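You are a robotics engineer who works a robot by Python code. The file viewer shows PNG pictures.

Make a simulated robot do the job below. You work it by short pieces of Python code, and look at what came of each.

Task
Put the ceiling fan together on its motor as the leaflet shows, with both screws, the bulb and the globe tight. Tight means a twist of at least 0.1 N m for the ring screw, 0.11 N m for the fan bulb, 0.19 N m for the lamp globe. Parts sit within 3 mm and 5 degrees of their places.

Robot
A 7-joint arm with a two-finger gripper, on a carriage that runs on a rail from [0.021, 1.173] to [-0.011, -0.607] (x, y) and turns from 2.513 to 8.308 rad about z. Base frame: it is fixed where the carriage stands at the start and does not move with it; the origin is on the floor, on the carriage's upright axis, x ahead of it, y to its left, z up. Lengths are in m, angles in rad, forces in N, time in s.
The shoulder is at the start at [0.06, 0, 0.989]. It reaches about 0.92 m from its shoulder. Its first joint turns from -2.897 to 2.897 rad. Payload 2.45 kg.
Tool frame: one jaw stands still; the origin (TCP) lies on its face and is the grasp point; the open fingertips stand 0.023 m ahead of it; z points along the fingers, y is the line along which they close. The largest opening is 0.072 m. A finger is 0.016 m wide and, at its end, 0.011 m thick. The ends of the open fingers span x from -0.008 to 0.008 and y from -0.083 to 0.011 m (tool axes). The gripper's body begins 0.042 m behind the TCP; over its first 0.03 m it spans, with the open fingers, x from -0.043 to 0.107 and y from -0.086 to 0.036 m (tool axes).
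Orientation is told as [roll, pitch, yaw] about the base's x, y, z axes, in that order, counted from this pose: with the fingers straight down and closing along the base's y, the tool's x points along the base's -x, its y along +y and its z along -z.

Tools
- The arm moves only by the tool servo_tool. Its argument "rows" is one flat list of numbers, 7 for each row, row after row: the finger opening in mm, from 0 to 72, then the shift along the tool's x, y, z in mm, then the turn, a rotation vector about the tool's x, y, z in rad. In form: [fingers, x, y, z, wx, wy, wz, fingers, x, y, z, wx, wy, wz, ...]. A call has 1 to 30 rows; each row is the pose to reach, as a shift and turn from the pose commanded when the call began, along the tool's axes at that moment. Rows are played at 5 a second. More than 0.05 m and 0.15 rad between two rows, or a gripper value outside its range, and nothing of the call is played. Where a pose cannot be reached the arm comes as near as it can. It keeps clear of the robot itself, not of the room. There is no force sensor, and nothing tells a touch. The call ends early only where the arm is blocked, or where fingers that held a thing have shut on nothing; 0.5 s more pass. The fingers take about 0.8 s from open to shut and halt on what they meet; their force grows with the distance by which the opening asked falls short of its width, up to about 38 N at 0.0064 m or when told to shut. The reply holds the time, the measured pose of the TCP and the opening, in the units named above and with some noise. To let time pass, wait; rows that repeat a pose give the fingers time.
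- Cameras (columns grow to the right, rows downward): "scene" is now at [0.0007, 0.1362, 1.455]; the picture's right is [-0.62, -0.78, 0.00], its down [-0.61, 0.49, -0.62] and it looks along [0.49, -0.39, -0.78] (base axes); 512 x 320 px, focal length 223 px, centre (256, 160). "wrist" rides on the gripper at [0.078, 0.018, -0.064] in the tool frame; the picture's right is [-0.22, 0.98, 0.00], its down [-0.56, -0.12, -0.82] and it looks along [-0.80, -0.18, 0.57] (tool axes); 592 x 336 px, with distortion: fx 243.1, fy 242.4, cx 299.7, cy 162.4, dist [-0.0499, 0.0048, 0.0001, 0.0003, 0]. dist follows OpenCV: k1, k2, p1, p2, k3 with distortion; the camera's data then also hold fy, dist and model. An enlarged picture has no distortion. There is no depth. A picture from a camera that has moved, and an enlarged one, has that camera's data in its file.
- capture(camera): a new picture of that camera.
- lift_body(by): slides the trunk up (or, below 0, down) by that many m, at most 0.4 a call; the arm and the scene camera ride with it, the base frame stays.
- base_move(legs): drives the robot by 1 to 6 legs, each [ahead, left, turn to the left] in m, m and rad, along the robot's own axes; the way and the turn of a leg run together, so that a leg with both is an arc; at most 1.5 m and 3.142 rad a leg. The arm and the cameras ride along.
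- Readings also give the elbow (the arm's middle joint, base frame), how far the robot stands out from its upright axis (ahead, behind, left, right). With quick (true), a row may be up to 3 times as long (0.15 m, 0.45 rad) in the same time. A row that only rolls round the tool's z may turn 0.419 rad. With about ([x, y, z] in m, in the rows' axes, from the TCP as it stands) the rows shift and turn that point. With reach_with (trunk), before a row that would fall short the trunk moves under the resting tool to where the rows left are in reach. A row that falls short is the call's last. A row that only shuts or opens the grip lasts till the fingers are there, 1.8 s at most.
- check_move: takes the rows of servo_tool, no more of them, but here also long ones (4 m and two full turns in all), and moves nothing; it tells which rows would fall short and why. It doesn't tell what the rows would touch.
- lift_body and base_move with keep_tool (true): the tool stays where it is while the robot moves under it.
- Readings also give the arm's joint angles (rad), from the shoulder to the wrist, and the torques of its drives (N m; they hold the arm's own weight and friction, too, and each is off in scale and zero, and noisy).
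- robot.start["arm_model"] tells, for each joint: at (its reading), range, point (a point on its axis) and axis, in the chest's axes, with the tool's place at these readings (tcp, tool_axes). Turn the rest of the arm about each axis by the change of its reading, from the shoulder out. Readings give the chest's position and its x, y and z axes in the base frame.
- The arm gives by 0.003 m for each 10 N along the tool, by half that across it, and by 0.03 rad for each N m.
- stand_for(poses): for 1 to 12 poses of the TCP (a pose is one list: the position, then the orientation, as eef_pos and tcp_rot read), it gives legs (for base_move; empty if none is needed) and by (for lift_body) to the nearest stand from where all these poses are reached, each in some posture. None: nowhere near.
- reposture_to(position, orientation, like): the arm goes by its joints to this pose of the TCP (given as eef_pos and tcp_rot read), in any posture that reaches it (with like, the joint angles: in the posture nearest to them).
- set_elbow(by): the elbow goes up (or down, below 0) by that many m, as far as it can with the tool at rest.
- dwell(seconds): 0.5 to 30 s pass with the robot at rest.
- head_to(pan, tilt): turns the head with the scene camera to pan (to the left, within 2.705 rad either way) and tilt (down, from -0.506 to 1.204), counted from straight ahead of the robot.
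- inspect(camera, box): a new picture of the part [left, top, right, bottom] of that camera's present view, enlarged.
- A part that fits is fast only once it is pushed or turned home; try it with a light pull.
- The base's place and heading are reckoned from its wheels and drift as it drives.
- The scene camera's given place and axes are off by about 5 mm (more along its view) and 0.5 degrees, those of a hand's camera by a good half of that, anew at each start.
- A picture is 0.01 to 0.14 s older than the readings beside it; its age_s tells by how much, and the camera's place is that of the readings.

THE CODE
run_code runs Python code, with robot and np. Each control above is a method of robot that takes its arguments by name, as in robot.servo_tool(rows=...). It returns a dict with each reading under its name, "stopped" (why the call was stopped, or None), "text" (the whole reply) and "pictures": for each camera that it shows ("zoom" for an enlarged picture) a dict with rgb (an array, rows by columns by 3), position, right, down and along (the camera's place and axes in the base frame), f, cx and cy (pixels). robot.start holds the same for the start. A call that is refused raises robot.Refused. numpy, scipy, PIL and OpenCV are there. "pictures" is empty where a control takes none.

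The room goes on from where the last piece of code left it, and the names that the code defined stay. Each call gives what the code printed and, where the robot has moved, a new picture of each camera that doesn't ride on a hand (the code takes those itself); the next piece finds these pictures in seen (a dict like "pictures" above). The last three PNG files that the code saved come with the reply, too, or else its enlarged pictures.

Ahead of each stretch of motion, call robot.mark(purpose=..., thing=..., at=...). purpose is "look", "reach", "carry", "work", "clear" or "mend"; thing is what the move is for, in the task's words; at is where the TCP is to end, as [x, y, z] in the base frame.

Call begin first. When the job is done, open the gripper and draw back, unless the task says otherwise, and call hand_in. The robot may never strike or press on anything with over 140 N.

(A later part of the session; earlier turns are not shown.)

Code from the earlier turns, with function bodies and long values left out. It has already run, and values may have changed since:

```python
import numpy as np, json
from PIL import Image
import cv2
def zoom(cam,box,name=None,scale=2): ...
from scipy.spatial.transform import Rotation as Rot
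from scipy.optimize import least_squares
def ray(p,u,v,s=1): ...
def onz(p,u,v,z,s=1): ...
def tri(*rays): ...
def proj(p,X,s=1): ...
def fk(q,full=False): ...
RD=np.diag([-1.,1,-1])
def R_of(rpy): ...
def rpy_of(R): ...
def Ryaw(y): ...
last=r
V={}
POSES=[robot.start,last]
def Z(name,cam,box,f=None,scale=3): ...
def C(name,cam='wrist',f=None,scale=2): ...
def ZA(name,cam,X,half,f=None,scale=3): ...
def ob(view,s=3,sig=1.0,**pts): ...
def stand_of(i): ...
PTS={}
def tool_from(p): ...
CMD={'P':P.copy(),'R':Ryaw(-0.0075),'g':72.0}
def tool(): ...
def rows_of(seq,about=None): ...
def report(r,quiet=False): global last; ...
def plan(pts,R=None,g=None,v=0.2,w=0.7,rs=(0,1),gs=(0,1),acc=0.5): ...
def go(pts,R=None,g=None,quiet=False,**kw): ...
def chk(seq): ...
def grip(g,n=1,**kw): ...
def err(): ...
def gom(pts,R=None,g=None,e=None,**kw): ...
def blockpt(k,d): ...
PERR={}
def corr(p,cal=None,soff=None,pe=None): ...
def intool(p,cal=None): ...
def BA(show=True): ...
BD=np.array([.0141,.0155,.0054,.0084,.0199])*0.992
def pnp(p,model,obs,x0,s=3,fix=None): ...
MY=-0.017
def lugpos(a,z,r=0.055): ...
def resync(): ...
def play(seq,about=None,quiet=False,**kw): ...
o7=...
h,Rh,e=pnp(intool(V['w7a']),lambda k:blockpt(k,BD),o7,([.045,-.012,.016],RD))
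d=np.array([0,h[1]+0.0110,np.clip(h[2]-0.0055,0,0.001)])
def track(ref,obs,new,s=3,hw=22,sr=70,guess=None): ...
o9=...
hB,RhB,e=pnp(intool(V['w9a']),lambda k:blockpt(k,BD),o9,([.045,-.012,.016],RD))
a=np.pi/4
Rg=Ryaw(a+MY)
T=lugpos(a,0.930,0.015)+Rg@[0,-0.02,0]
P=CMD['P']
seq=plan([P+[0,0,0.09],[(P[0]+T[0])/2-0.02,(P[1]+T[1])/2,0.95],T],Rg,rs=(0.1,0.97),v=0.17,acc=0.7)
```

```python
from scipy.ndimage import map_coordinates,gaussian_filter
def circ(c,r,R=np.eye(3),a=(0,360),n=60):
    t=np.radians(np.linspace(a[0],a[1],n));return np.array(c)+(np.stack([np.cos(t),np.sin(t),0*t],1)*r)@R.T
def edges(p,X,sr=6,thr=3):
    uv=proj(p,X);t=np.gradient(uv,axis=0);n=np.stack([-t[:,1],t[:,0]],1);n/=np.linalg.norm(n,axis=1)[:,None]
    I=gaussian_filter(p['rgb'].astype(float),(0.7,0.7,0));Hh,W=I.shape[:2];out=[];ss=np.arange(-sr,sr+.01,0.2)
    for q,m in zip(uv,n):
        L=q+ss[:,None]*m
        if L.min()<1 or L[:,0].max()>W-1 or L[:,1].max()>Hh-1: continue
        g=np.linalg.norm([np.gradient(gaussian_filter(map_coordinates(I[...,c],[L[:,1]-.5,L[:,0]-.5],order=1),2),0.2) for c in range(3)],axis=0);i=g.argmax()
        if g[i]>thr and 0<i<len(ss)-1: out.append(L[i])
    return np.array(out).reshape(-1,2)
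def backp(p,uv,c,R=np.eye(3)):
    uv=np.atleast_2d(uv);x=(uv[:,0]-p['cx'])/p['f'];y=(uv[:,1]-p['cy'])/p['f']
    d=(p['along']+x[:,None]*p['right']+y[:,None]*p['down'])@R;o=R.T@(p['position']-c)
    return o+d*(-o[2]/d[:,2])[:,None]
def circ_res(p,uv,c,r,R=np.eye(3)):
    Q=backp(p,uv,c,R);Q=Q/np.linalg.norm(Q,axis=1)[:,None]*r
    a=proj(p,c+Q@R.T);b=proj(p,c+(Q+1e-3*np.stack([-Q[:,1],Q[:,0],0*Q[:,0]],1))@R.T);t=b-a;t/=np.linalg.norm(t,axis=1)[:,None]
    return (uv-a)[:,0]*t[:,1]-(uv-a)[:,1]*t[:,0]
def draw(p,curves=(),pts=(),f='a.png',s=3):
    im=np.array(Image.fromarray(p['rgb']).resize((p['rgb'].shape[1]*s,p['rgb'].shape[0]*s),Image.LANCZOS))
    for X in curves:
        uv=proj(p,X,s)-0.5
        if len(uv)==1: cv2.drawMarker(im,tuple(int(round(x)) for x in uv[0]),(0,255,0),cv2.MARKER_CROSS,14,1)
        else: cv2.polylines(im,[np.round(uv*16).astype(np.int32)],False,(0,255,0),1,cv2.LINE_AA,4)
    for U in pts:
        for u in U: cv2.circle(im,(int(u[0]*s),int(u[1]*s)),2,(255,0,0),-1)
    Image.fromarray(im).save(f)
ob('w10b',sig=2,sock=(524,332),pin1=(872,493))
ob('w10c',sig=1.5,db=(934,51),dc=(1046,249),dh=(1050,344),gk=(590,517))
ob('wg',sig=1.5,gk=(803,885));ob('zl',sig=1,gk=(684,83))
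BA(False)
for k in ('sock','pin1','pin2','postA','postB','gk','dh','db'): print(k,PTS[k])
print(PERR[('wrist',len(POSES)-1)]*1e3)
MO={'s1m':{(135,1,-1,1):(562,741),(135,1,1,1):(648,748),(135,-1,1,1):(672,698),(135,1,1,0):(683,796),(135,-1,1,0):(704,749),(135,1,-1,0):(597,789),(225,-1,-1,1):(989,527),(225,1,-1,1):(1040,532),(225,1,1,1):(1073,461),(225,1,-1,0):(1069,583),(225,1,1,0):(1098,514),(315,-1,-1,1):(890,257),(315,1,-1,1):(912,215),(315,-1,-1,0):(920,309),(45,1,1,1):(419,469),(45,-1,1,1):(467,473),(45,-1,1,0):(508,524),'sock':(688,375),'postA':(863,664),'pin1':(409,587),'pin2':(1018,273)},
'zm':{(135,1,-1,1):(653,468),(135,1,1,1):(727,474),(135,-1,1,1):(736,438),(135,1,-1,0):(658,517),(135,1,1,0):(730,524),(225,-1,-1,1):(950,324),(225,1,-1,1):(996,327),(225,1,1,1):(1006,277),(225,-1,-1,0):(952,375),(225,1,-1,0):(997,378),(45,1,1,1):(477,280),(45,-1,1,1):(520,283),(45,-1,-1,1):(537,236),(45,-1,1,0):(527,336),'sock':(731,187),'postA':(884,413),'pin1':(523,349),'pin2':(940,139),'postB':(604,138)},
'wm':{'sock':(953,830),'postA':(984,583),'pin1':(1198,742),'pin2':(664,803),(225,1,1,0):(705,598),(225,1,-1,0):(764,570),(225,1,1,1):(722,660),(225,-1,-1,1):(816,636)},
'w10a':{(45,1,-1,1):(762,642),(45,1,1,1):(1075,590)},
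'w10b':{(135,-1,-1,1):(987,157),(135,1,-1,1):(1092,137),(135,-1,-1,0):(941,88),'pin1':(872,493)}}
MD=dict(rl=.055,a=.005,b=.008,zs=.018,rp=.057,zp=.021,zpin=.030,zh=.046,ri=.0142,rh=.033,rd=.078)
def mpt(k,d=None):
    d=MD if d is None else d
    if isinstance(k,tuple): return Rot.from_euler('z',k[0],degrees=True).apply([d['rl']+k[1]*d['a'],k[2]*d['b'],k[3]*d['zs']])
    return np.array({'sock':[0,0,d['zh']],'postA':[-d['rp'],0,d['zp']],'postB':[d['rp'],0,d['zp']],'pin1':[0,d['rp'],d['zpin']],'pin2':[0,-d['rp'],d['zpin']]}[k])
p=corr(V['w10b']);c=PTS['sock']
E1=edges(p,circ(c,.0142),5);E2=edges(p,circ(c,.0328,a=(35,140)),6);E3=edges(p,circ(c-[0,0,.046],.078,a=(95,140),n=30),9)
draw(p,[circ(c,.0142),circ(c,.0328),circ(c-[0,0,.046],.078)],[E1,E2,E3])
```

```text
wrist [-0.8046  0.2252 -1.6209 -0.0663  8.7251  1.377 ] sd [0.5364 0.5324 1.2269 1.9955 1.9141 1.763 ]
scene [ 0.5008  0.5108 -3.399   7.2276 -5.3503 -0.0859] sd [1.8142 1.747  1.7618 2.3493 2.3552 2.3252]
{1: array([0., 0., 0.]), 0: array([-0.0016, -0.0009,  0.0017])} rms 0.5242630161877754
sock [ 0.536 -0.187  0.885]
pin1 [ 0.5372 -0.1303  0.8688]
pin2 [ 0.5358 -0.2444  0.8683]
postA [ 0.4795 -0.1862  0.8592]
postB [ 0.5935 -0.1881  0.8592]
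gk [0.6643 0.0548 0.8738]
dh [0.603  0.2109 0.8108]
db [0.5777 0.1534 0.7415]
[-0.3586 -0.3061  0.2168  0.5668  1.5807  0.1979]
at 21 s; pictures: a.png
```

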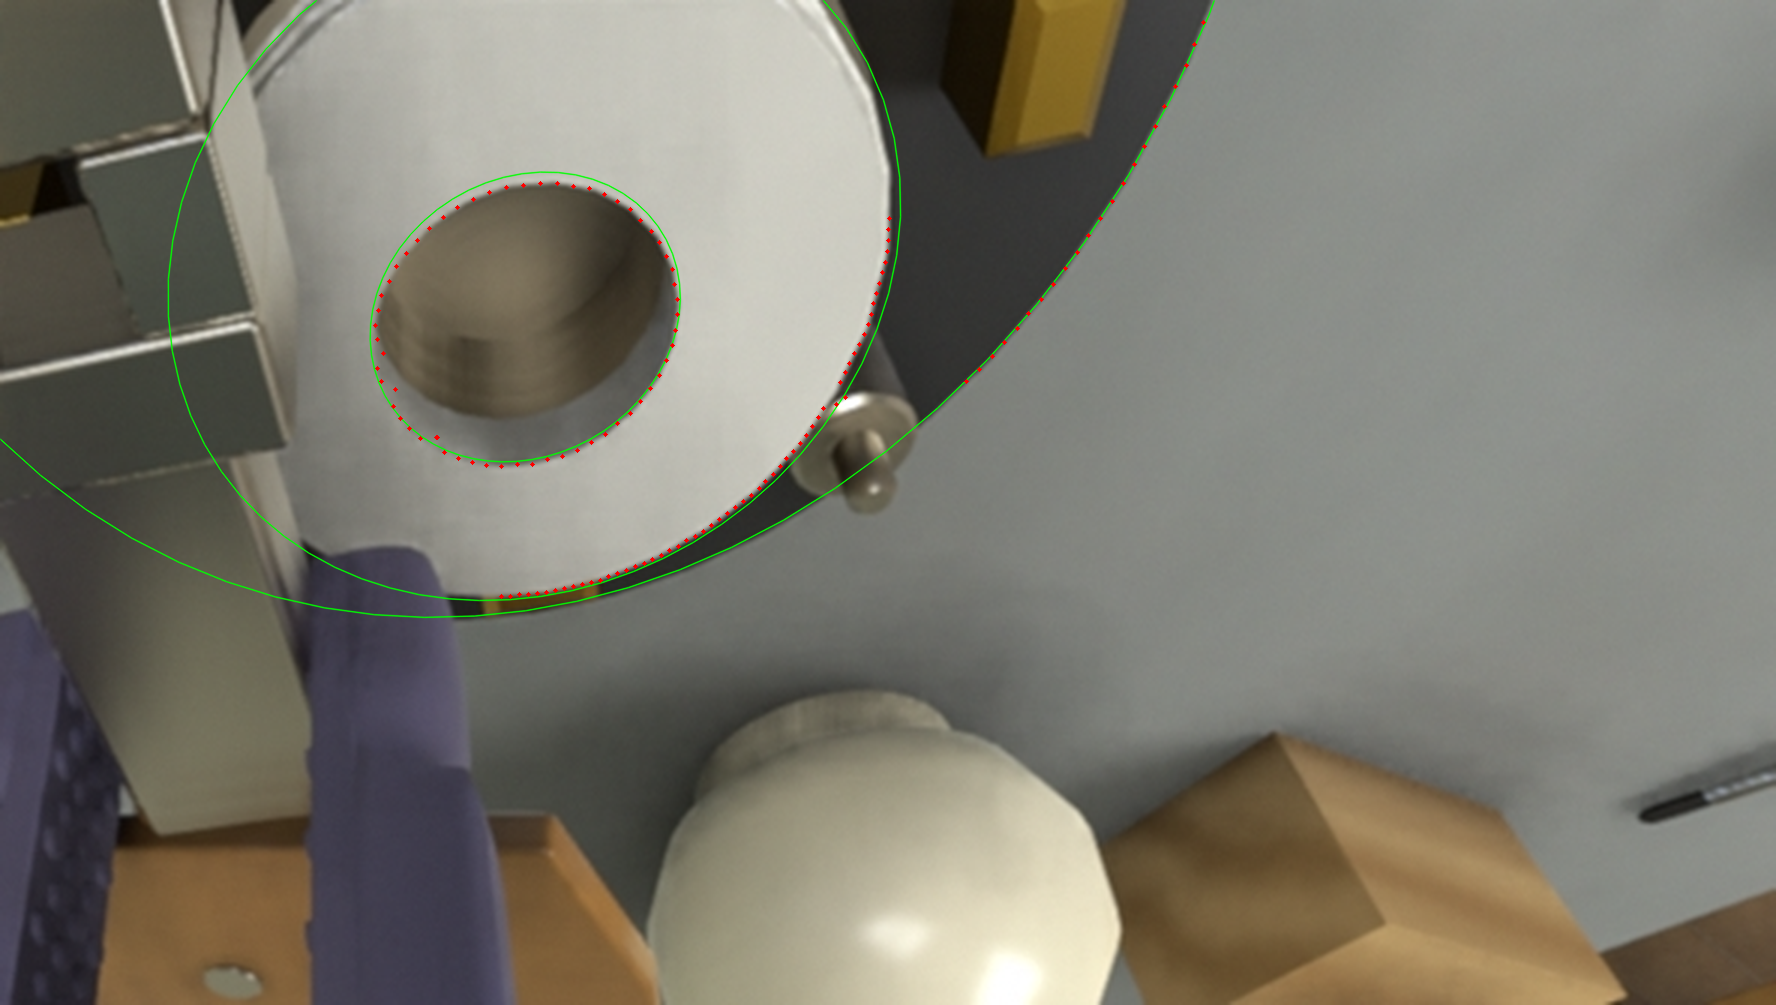

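```python
ME={'w10b':[('ri','zh',E1),('rh','zh',E2),('rd',None,E3)]}
for v,ar in (('s1m',(-70,80)),('zm',(-110,40))):
    p=corr(V[v]);ME[v]=[('ri','zh',edges(p,circ(c,.014),2)),('rh','zh',edges(p,circ(c,.0322,a=ar),3))]
keys=[k for k in MD if k!='rp'];groups=sorted({(V[v]['cam'],V[v]['pose']) for v in MO})
def mres(p,v,c,R,d):
    out=[]
    if v in MO and MO[v]: out.append(((proj(p,c+np.array([mpt(k,d) for k in MO[v]])@R.T,3)-np.array(list(MO[v].values())))/3).ravel())
    for rk,zk,E in ME.get(v,[]): out.append(0.5*circ_res(p,E,c+R@[0,0,d[zk] if zk else 0],d[rk],R))
    return np.concatenate(out)
def res(x):
    d=dict(MD);d.update(zip(keys,x));out=[];n=len(keys);c0=x[n:n+3];y0=x[n+3]
    for v in MO:
        i=groups.index((V[v]['cam'],V[v]['pose']));e=x[n+4+6*i:n+10+6*i]
        out.append(mres(corr(V[v]),v,c0+e[:3],Rot.from_rotvec(e[3:]+[0,0,y0]).as_matrix(),d)/0.5)
    out.append((x[n+4:].reshape(-1,6)/[.001,.001,.001,.003,.003,.003]).ravel())
    return np.concatenate(out)
s=least_squares(res,[MD[k] for k in keys]+[.536,-.187,.839,-.017]+[0]*6*len(groups),x_scale=1e-3,loss='soft_l1')
MD.update(zip(keys,s.x));n=len(keys);print({k:round(float(v)*1e3,2) for k,v in MD.items()},s.x[n:n+4],np.sqrt(np.mean(s.fun**2)));print(groups);print(s.x[n+4:].reshape(-1,6)*1e3)
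MC=s.x[n:n+3].copy();MY=s.x[n+3]
def motor_in_tool(views):
    R0=CMD['R'].T@Rot.from_rotvec([0,0,MY]).as_matrix();c0=CMD['R'].T@(MC-CMD['P'])
    def res(x): return np.concatenate([mres(intool(V[v]),v,x[:3],Rot.from_rotvec(x[3:]).as_matrix()@R0,MD)/0.5 for v in views]+[x[3:]/[.004,.004,.01]])
    s=least_squares(res,[*c0,0,0,0],x_scale=1e-3,loss='soft_l1');R=Rot.from_rotvec(s.x[3:]).as_matrix()@R0
    print('motor rms',np.sqrt(np.mean(s.fun**2)).round(2),'sd',np.sqrt(np.diag(np.linalg.inv(s.jac.T@s.jac)))*1e3,'\n cmd frame',CMD['P']+CMD['R']@s.x[:3],Rot.from_matrix(CMD['R']@R).as_rotvec())
    return CMD['P']+CMD['R']@s.x[:3],CMD['R']@R
Mc,MRc=motor_in_tool(['w10a','w10b'])
hB,RhB,e=pnp(intool(V['w9a']),lambda k:blockpt(k,BD),o9,([.045,-.012,.016],RD),fix=lambda c,R:Rot.from_matrix(R@RD).as_rotvec()/0.001);print(hB,rpy_of(RhB),e)
```

```text
{'rl': 54.97, 'a': 5.07, 'b': 8.05, 'zs': 16.52, 'rp': 57.0, 'zp': 19.11, 'zpin': 28.23, 'zh': 44.39, 'ri': 13.94, 'rh': 31.59, 'rd': 76.75} [ 0.5364 -0.1869  0.8403 -0.0153] 0.6154189848036687
[('scene', 0), ('scene', 1), ('wrist', 0), ('wrist', 10)]
[[-0.2219 -0.1096  0.1557  0.6426  0.4379 -0.1405]
 [ 0.4277 -0.033  -0.734  -0.1308  0.575   1.5055]
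 [-0.1146 -0.1218 -0.0258  0.232  -0.4701 -0.844 ]
 [-0.0629  0.2723  0.5233 -3.0392  0.7056 -0.3963]]
motor rms 0.74 sd [0.1351 0.0627 0.1649 1.1673 1.2793 1.232 ] 
 cmd frame [ 0.5388 -0.1853  0.8413] [-0.002   0.0038 -0.0154]
[ 0.046  -0.0112  0.0049] [ 0.0012 -0.0066  0.0019] 4.390514986773126
at 21 s; pictures: none, as the robot has not moved
```

```python
def blade_pose(adeg,h,hB,Mc,MRc,dr=0,dt=0):
    Rl=MRc@Rot.from_euler('z',adeg,degrees=True).as_matrix();Rt=Rl@RD
    return Mc+Rl@[MD['rl']+dr,dt,h+0.0198]-Rt@hB,Rt
T,Rt=blade_pose(45,0.024,hB,Mc,MRc)
go([T+[0,0,0.040],T+[0,0,0.02],T],Rt,v=0.09,rs=(0,0.6))
C('w11',f='a.png');Z('w11a','wrist',[140,0,400,120],'b.png');ZA('s11a','scene',lugpos(np.pi/4,0)*[1,1,0]+[0,0,0.865],0.04,'c.png');
```

```text
t 23.5 stopped None P [ 0.6027 -0.1069  0.8885] rpy [-0.002  -0.0012  0.7692] g 0.0213 
  err mm [-1.0084 -0.0271 -1.1474] rot [ 0.0014 -0.006  -0.0009] 
  q [-0.175, 0.827, 0.375, 1.454, -0.641, 1.086, -0.419] tau [1.23, -25.24, 3.06, -9.51, -0.06, -0.04, 0.26]
at 23 s; pictures: scene, a.png, b.png, c.png
```

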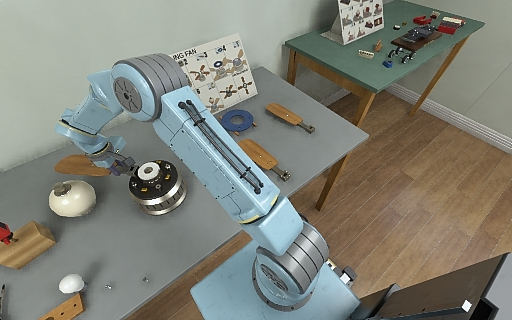

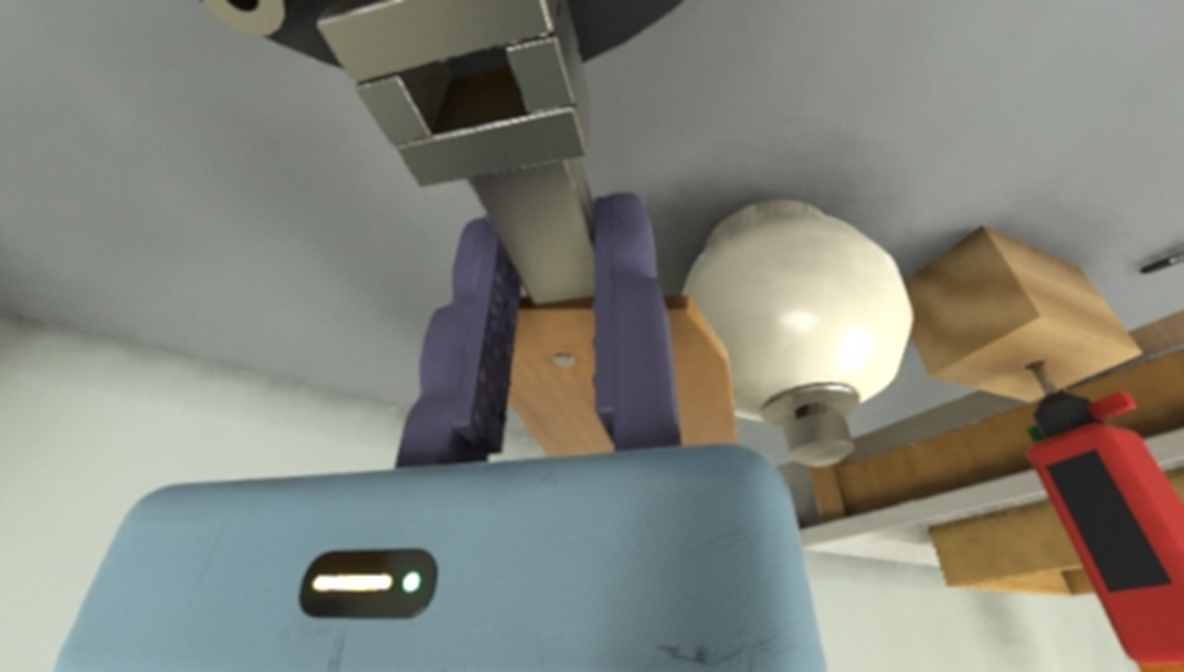

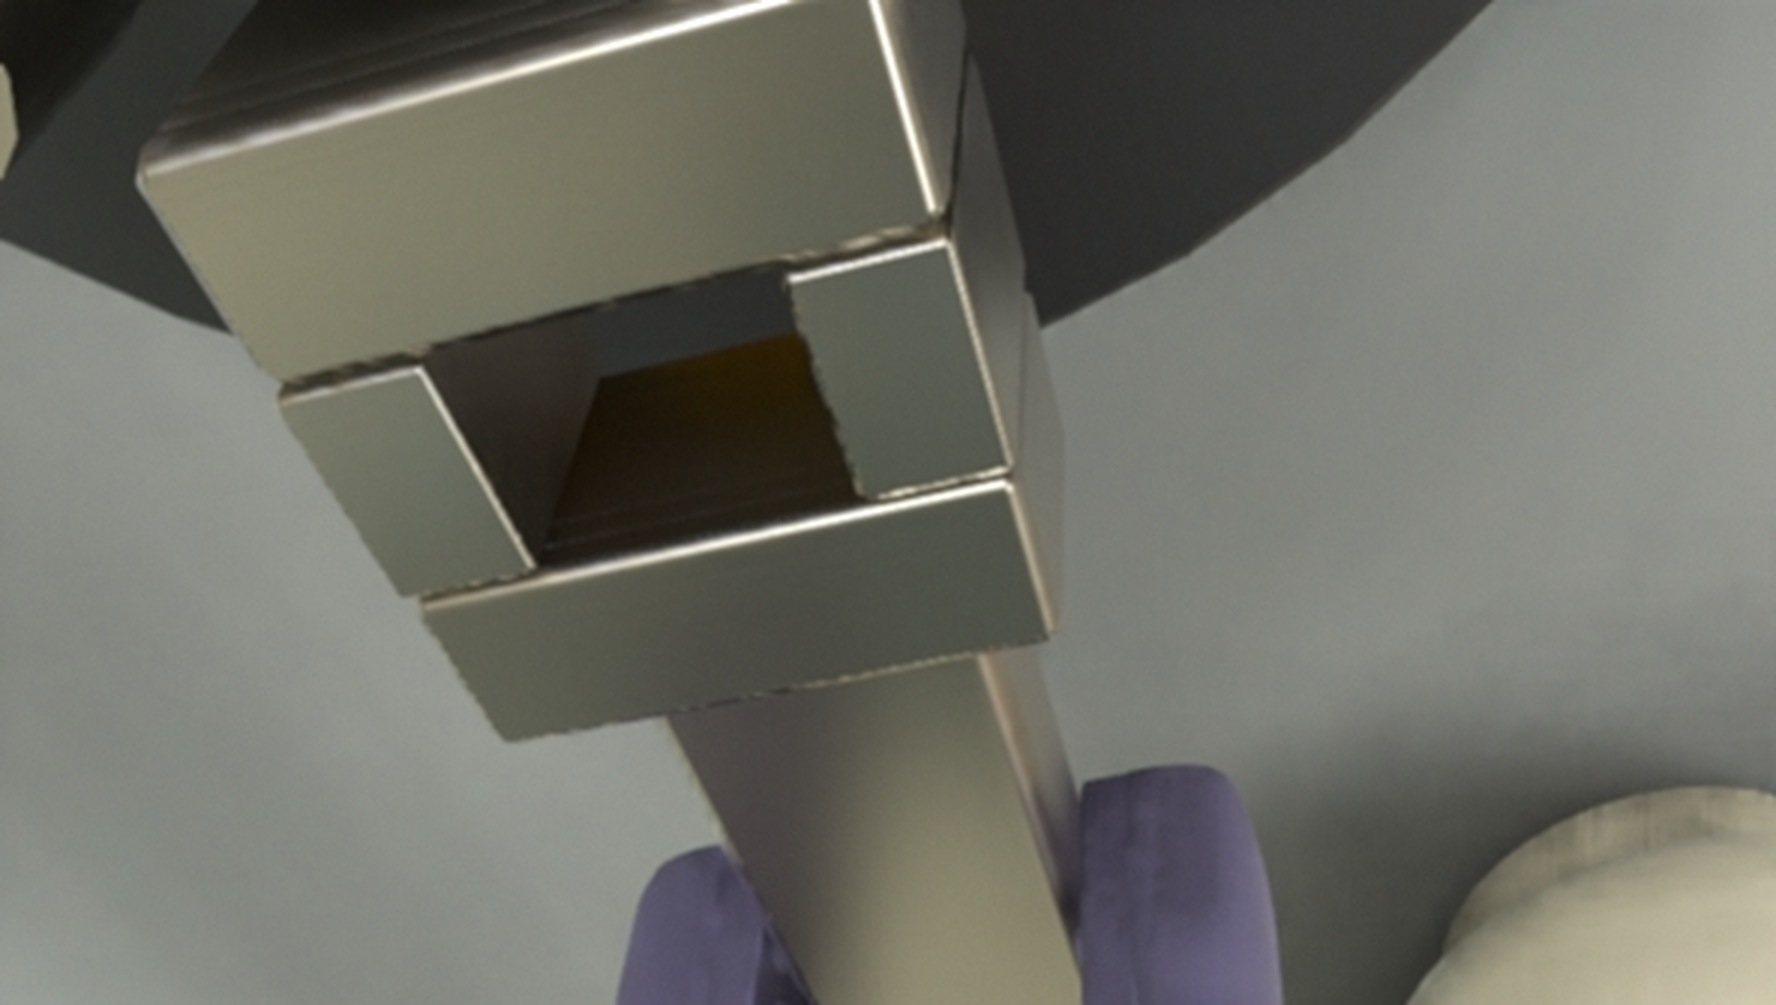

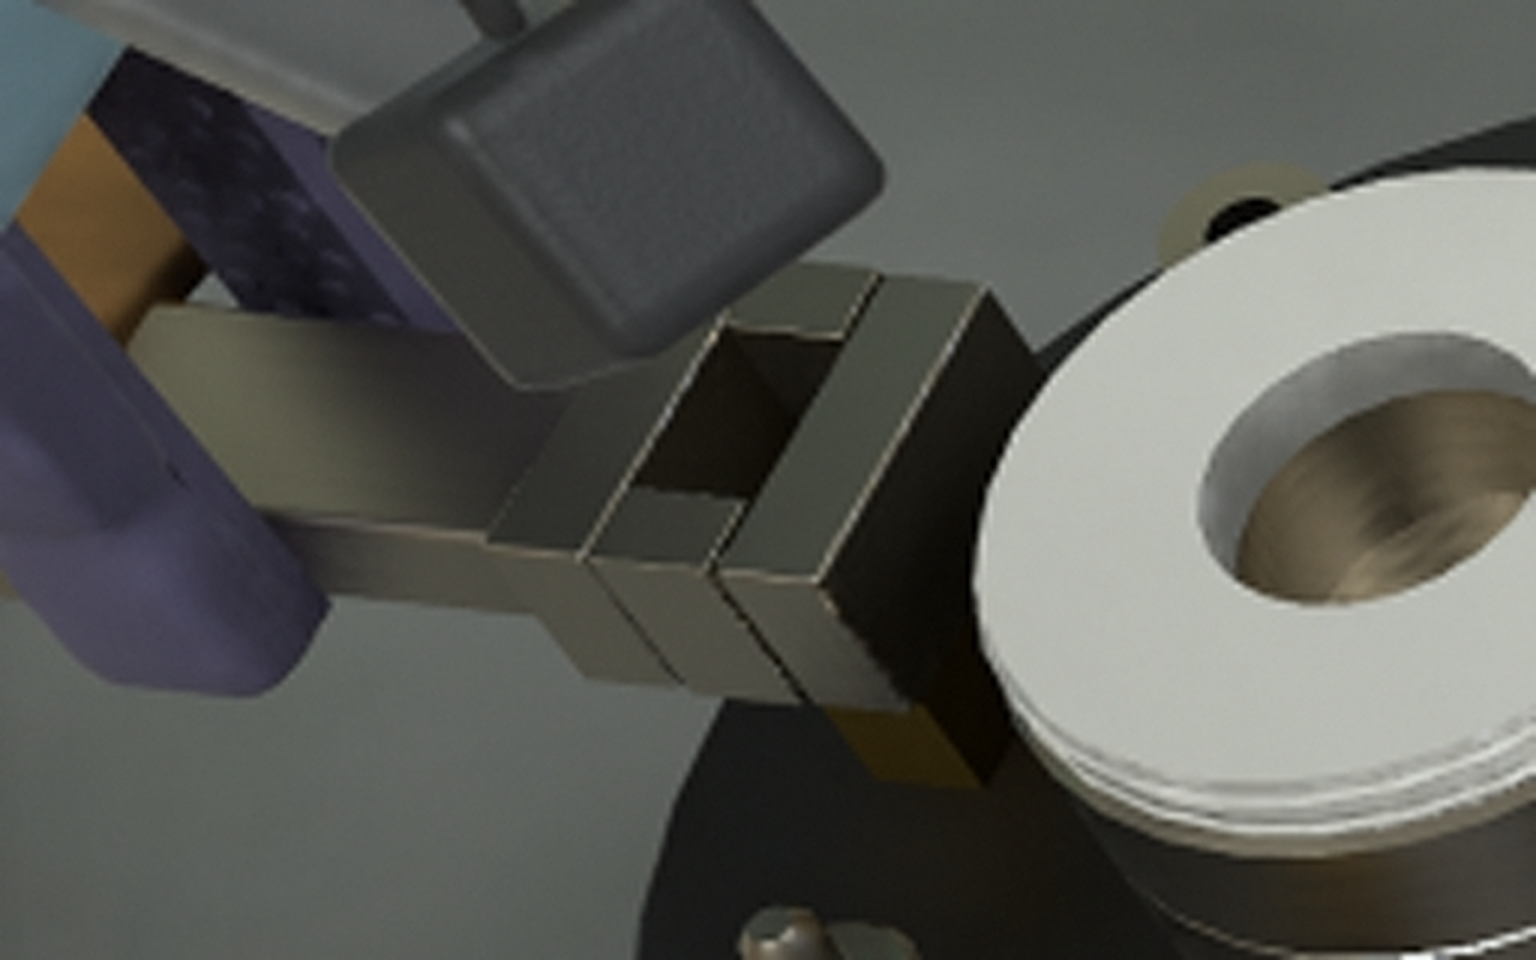

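```python
def incmd(p):
    q=intool(p);R=CMD['R'];q.update(position=CMD['P']+R@q['position'],right=R@q['right'],down=R@q['down'],along=R@q['along']);return q
def hover_check(adeg,Mc,MRc,name,post=True,sr=10):
    z=Z(name,'wrist',[80,0,380,60]);p=incmd(z)
    pc=Rot.from_euler('z',adeg-45,degrees=True).apply([MD['rp'],0,MD['zp']])
    items=[(np.zeros(3),MD['rd'],(adeg-32,adeg-24)),(np.zeros(3),MD['rd'],(adeg+14,adeg+28))]
    if post: items.append((pc,0.0075,(adeg-80,adeg+70)))
    Es=[edges(p,circ(Mc+MRc@c,r,MRc,a,30),sr) for c,r,a in items]
    def res(x): return np.concatenate([circ_res(p,E,Mc+x+MRc@c,r,MRc) for (c,r,a),E in zip(items,Es) if len(E)]+[x/[.002,.002,.0007]])
    s=least_squares(res,np.zeros(3),x_scale=1e-3,loss='soft_l1',f_scale=0.5)
    Rl=MRc@Rot.from_euler('z',adeg,degrees=True).as_matrix()
    print('motor shift (radial,tang,up) mm',Rl.T@s.x*1e3,'rms',np.sqrt(np.mean(s.fun**2)).round(2),[len(E) for E in Es])
    draw(p,[circ(Mc+s.x+MRc@c,r,MRc,(adeg-90,adeg+90) if r>0.05 else (0,360)) for c,r,a in items],Es)
    return s.x
dx=hover_check(45,Mc,MRc,'w11b')
p=corr(V['s11a'])
Rl=Rot.from_euler('z',np.pi/4+MY).as_matrix()
L=onz(p,985,788,MC[2],3)-Rl@[-MD['a'],MD['b'],0]
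for h in (0.023,0.024,0.025):
    B=np.mean([onz(p,*uv,MC[2]+h+0.0198,3) for uv in [(727,328),(843,338),(747,499),(632,487)]],0);print(h,Rl.T@(B-L)*1e3)
```

```text
motor shift (radial,tang,up) mm [-0.6967 -0.2696 -0.0637] rms 3.57 [30, 30, 30]
0.023 [ 1.8117 -0.0445 42.8   ]
0.024 [ 1.0259  0.6062 43.8   ]
0.025 [ 0.2402  1.257  44.8   ]
at 23 s; pictures: a.png
```

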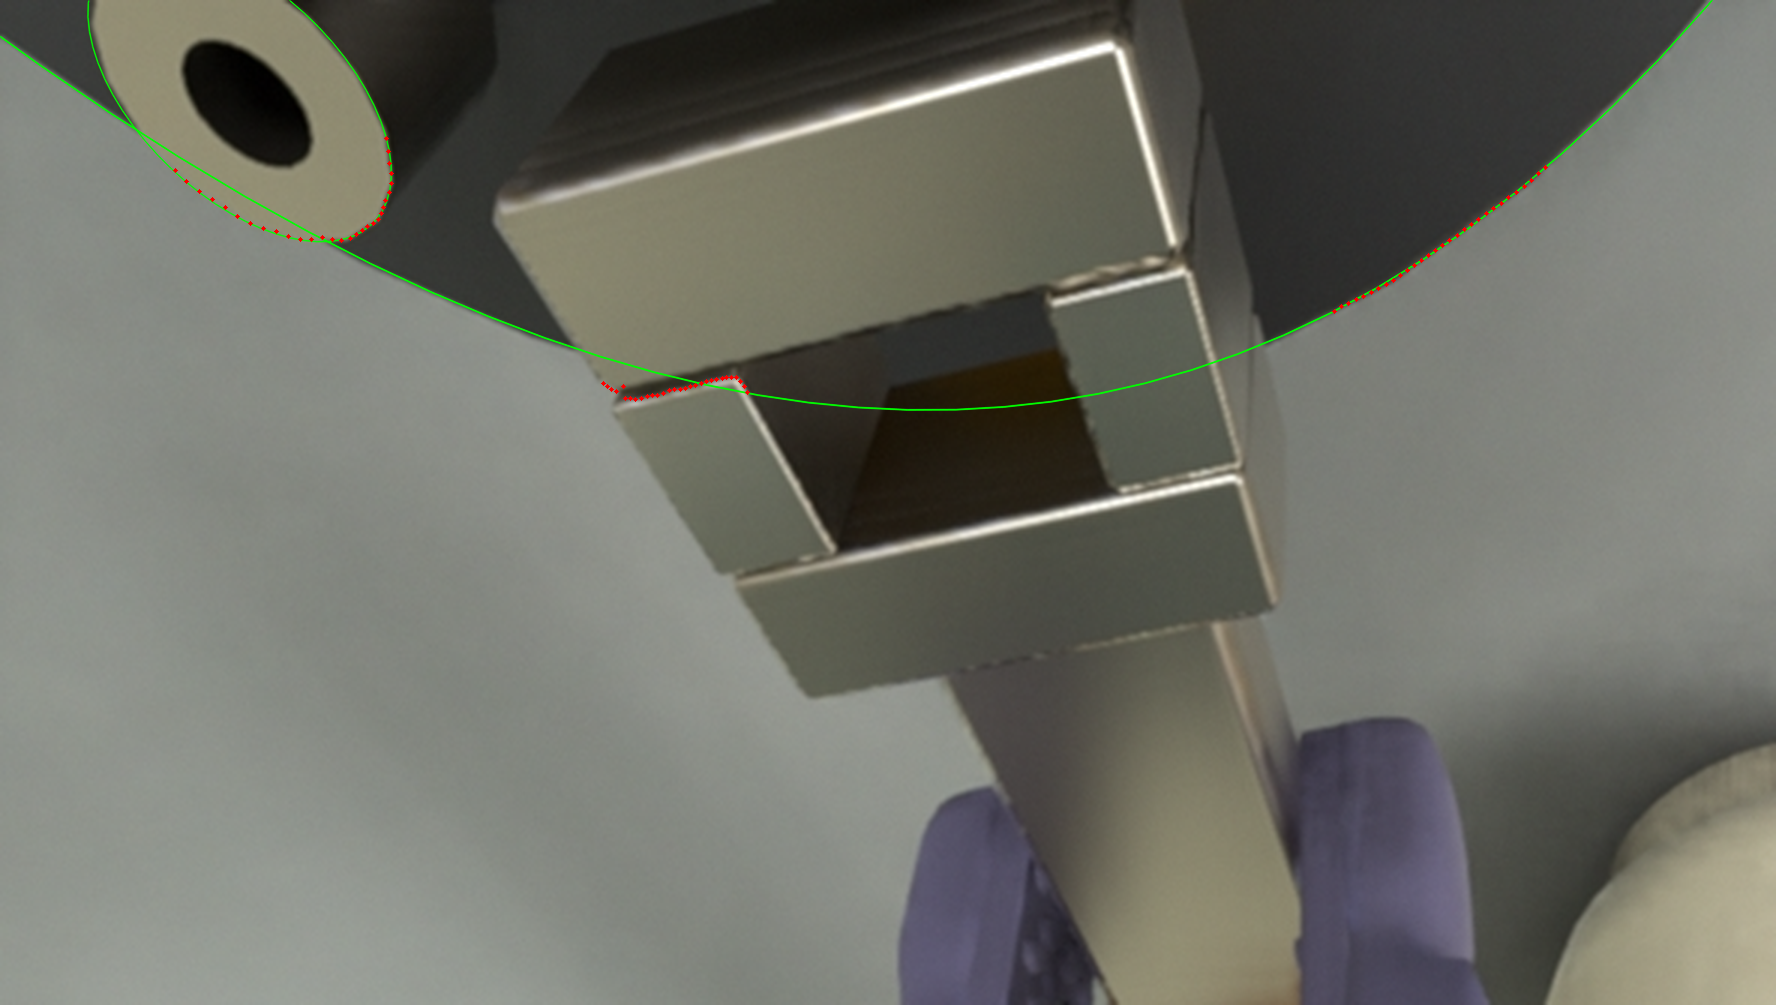

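```python
Mc=Mc+dx*1.1
T,Rt=blade_pose(45,0.0,hB,Mc,MRc)
tau0=np.array(last['joint torques'])
go([T+[0,0,0.023],T+[0,0,0.020],T],Rt,v=0.025)
def force(tau0,r=None):
    r=last if r is None else r
    P,R,pts,axs=fk(np.array(r['joint angles']),True)
    J=np.concatenate([np.cross(axs,P-pts),axs],1);d=tau0-np.array(r['joint torques'])
    W=1/np.array([.3,.5,.3,.3,.08,.08,.04])
    A=np.vstack([J*W[:,None],np.diag(1/np.array([10,10,40,.5,.5,.3]))]);return np.round(np.linalg.lstsq(A,np.concatenate([d*W,np.zeros(6)]),rcond=None)[0],2)
print(force(tau0))
Z('w12a','wrist',[140,0,350,120],'b.png');ZA('s12a','scene',lugpos(np.pi/4,0.015),0.04,'c.png');
```

```text
t 25.2 stopped None P [ 0.6013 -0.1072  0.8667] rpy [-0.0025 -0.0004  0.7679] g 0.0213 
  err mm [-1.9351  0.429   1.069 ] rot [ 0.0005 -0.0058 -0.0021] 
  q [-0.178, 0.86, 0.365, 1.471, -0.637, 1.026, -0.391] tau [1.19, -25.03, 3.25, -8.77, -0.01, -0.16, 0.35]
[ 2.21  0.51  1.12 -0.2   0.53  0.08]
at 25 s; pictures: scene, b.png, c.png
```

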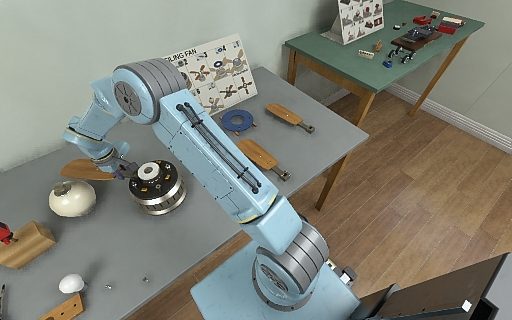

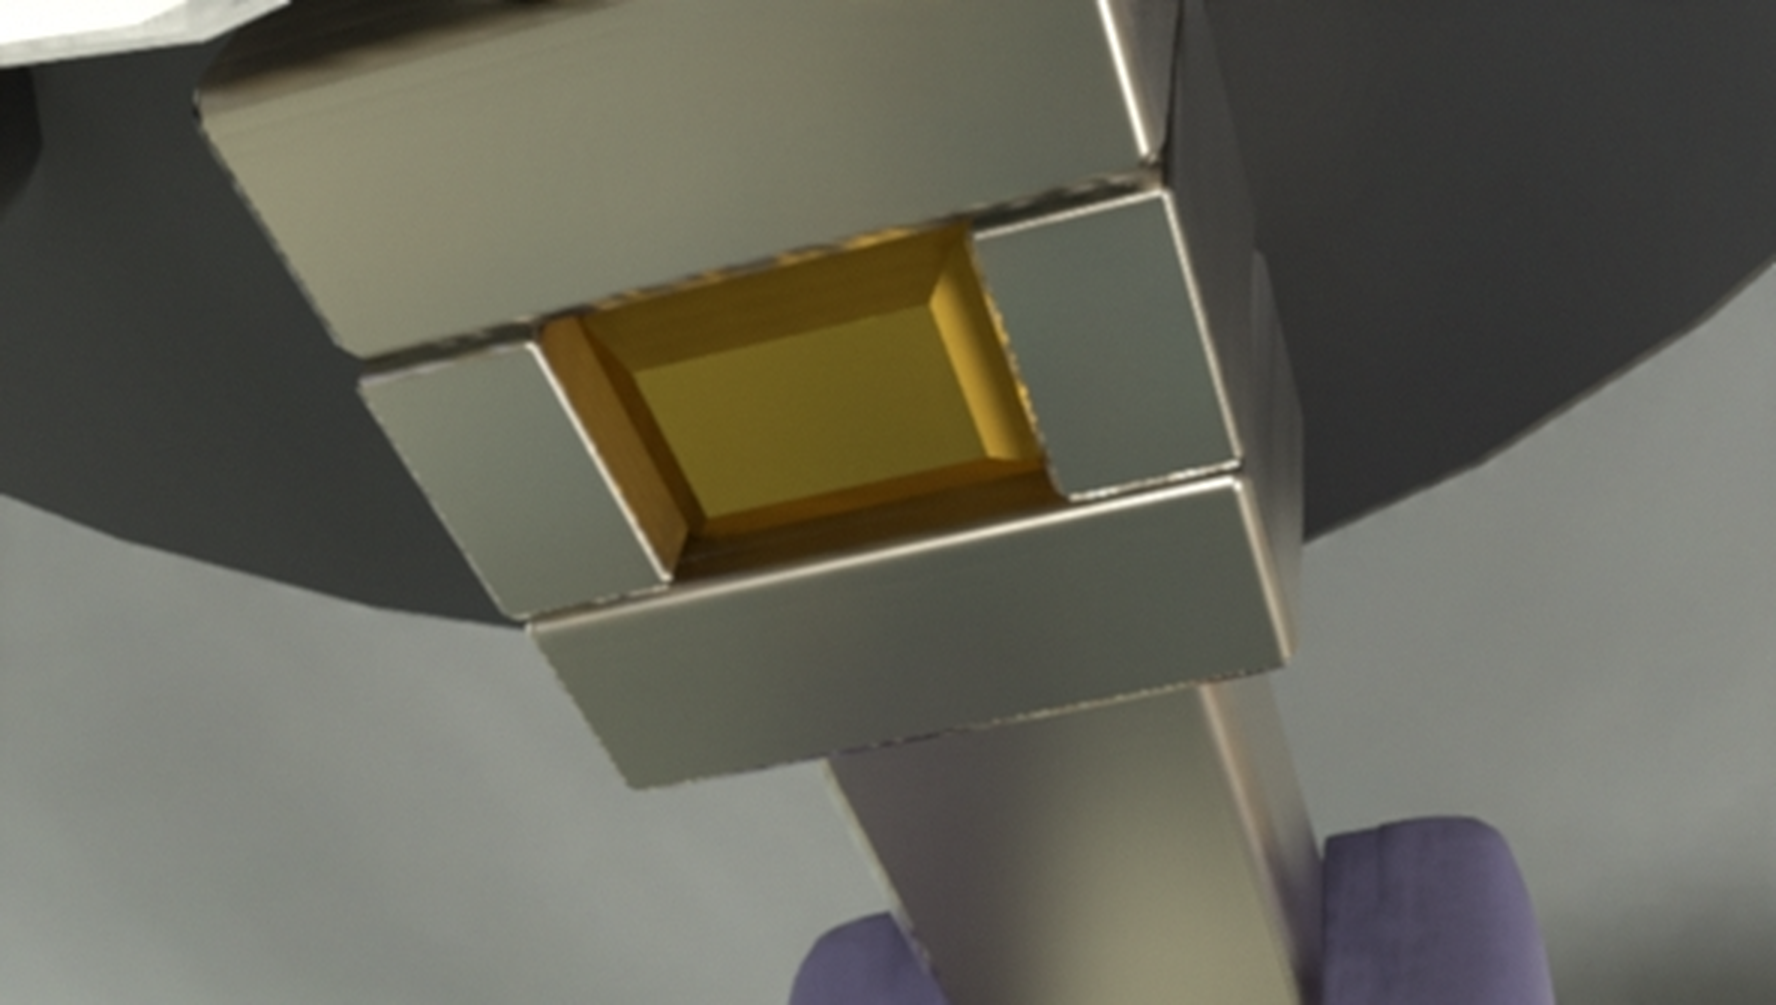

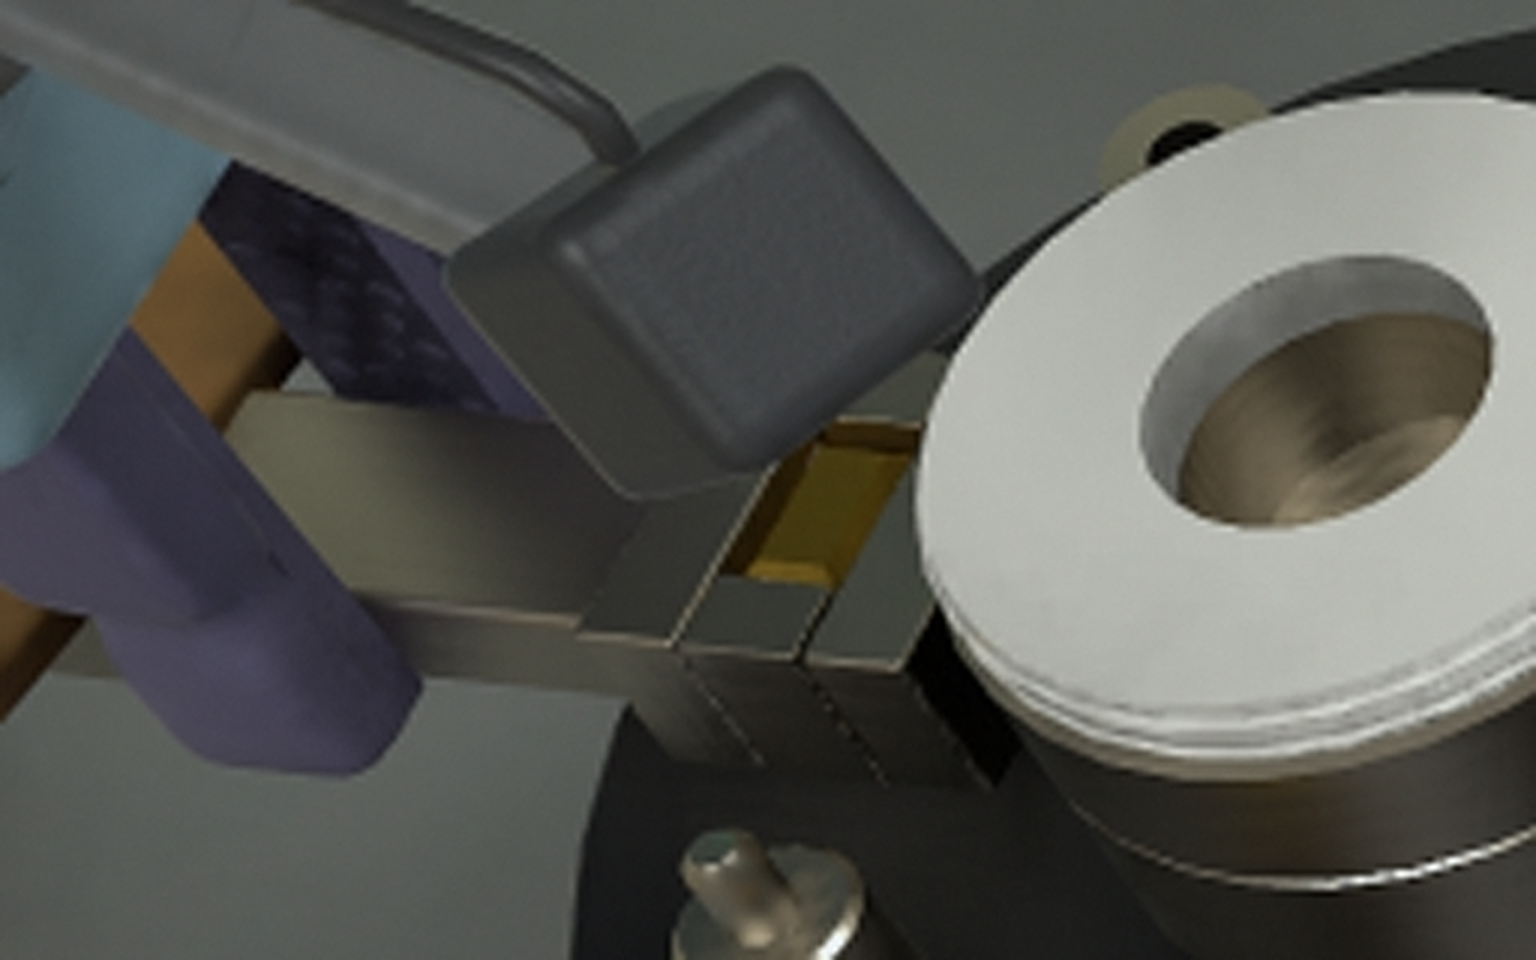

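```python
robot.mark(purpose='work',thing='fan blade',at=T.tolist())
go(T-[0,0,0.003],v=0.02)
print(force(tau0))
Z('w13a','wrist',[140,0,350,120],'b.png');
```

```text
t 25.9 stopped None P [ 0.6022 -0.1076  0.8651] rpy [-0.0034  0.003   0.7684] g 0.0213 
  err mm [-1.0689  0.0649  2.5161] rot [-0.0026 -0.004  -0.0016] 
  q [-0.18, 0.864, 0.363, 1.468, -0.639, 1.031, -0.393] tau [0.9, -20.36, 2.28, -7.04, -0.1, -0.05, 0.23]
[ 0.9  -0.07  8.65  0.06  0.16 -0.03]
at 26 s; pictures: scene, b.png
```

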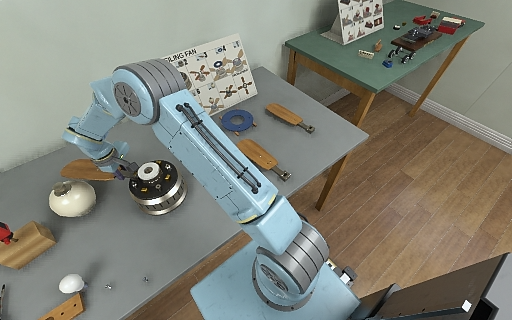

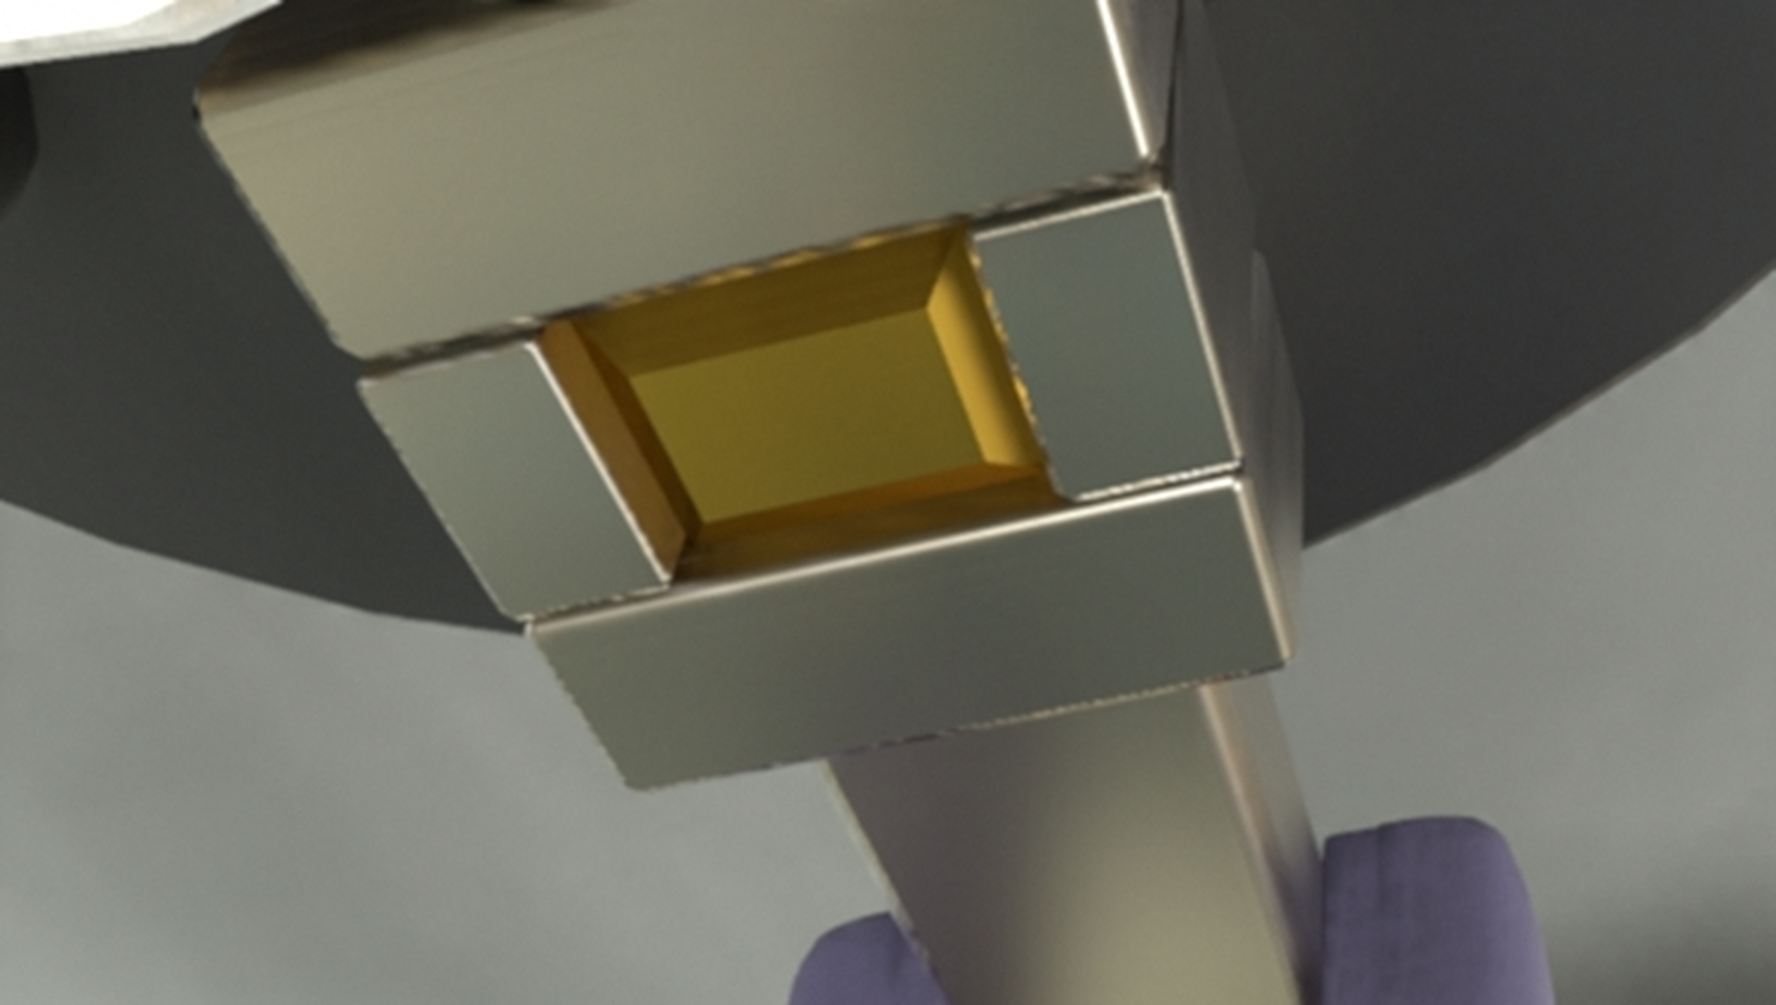

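```python
go(T+[0,0,0.002],v=0.02)
print(force(tau0))
Z('w14a','wrist',[140,0,350,120],'b.png');
```

```text
t 26.8 stopped None P [ 0.6017 -0.1076  0.8674] rpy [-0.0013 -0.0005  0.7681] g 0.0213 
  err mm [-1.489   0.0899 -0.1483] rot [ 0.0013 -0.005  -0.002 ] 
  q [-0.178, 0.859, 0.365, 1.471, -0.635, 1.028, -0.393] tau [1.65, -25.47, 3.11, -8.81, 0.01, -0.11, 0.35]
[ 2.57  1.44  0.34 -0.35  0.54  0.08]
at 27 s; pictures: scene, b.png
```

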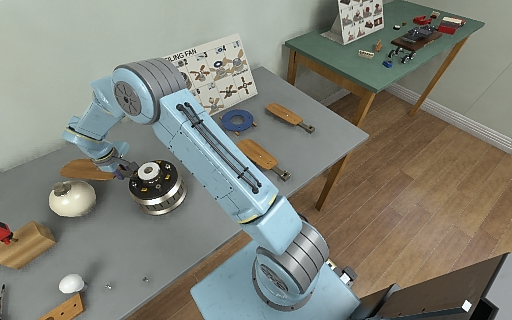

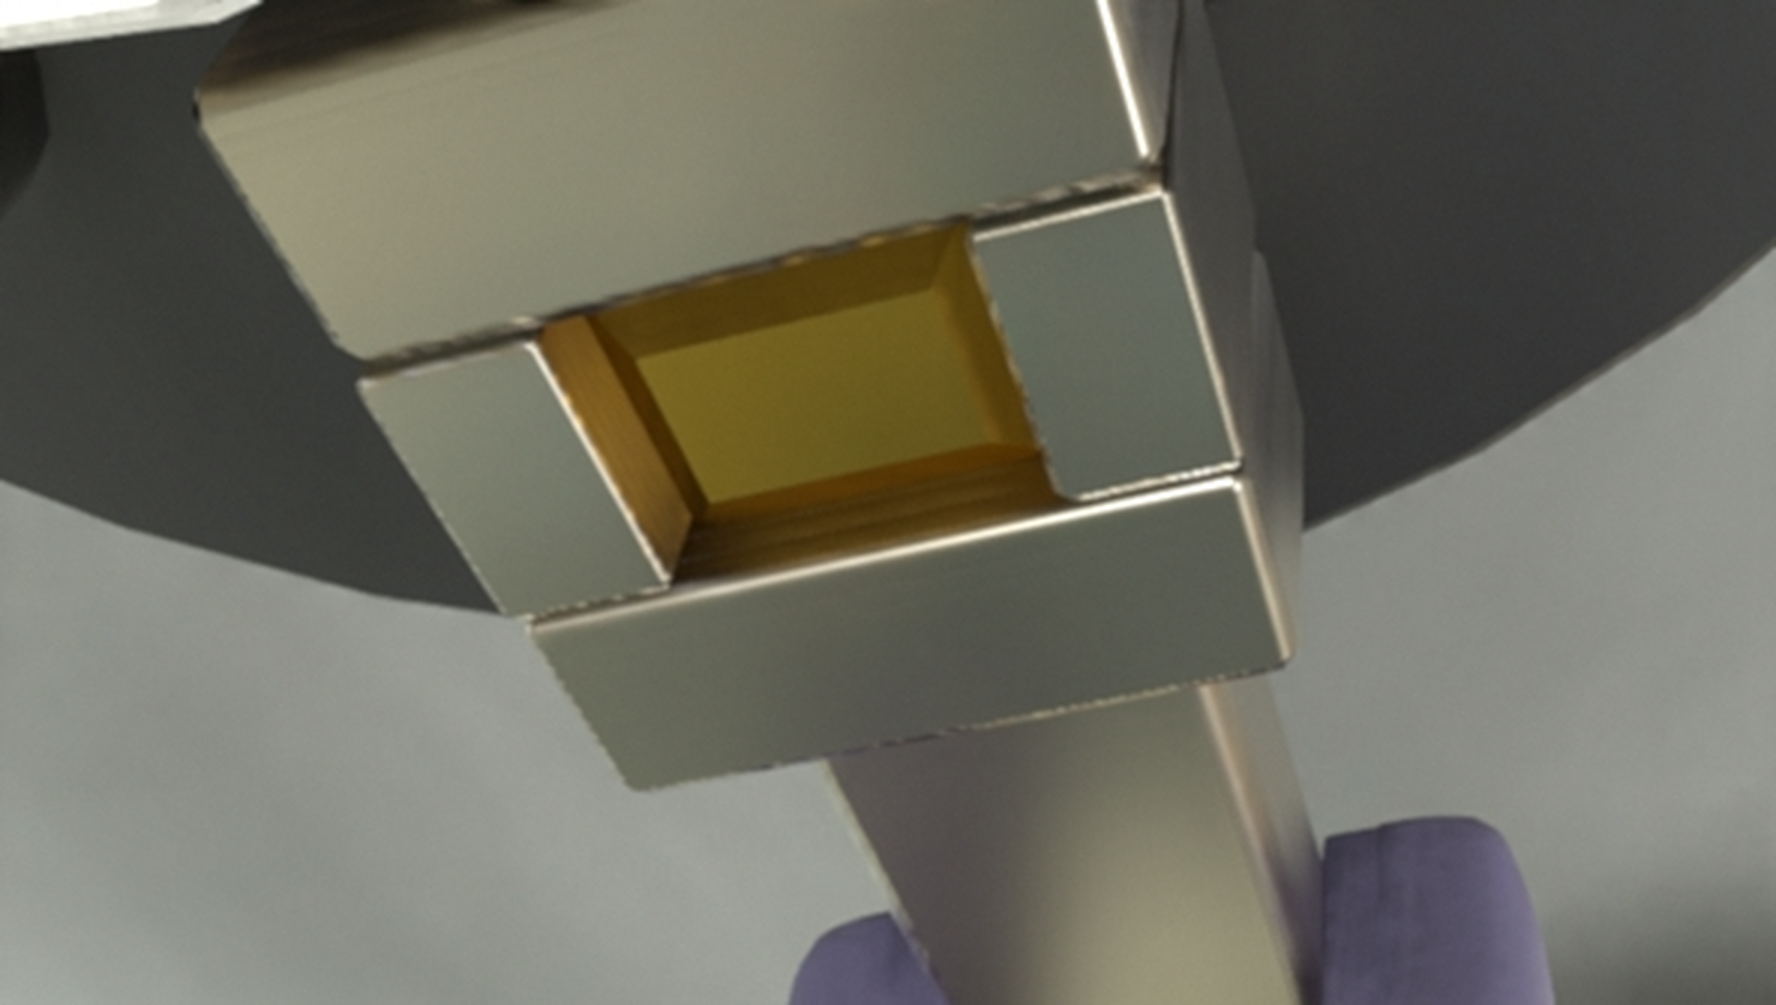

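```python
go(T-[0,0,0.008],v=0.02)
print(force(tau0))
Z('w15a','wrist',[140,0,350,120],'a.png');
go(T+[0,0,0.002],v=0.02)
print(force(tau0))
Z('w16a','wrist',[140,0,350,120],'b.png');
```

```text
t 28.0 stopped None P [ 0.6017 -0.1072  0.8653] rpy [-0.0038  0.0026  0.7685] g 0.0213 
  err mm [-1.5411  0.4752  7.7527] rot [-0.0026 -0.0045 -0.0015] 
  q [-0.183, 0.866, 0.36, 1.466, -0.639, 1.03, -0.389] tau [1.1, -17.52, 1.8, -5.86, -0.02, -0.39, 0.35]
[ 0.88  0.01 14.5  -0.22  0.51  0.08]
t 29.2 stopped None P [ 0.6025 -0.1062  0.8684] rpy [-0.0014 -0.0008  0.7704] g 0.0213 
  err mm [-0.7678  1.4588  0.7806] rot [ 0.0016 -0.0053  0.0003] 
  q [-0.178, 0.859, 0.363, 1.47, -0.635, 1.03, -0.393] tau [1.19, -24.76, 3.34, -9.38, -0.08, -0.04, 0.28]
[-0.03 -0.36  0.64  0.07  0.01  0.02]
at 29 s; pictures: scene, a.png, b.png
```

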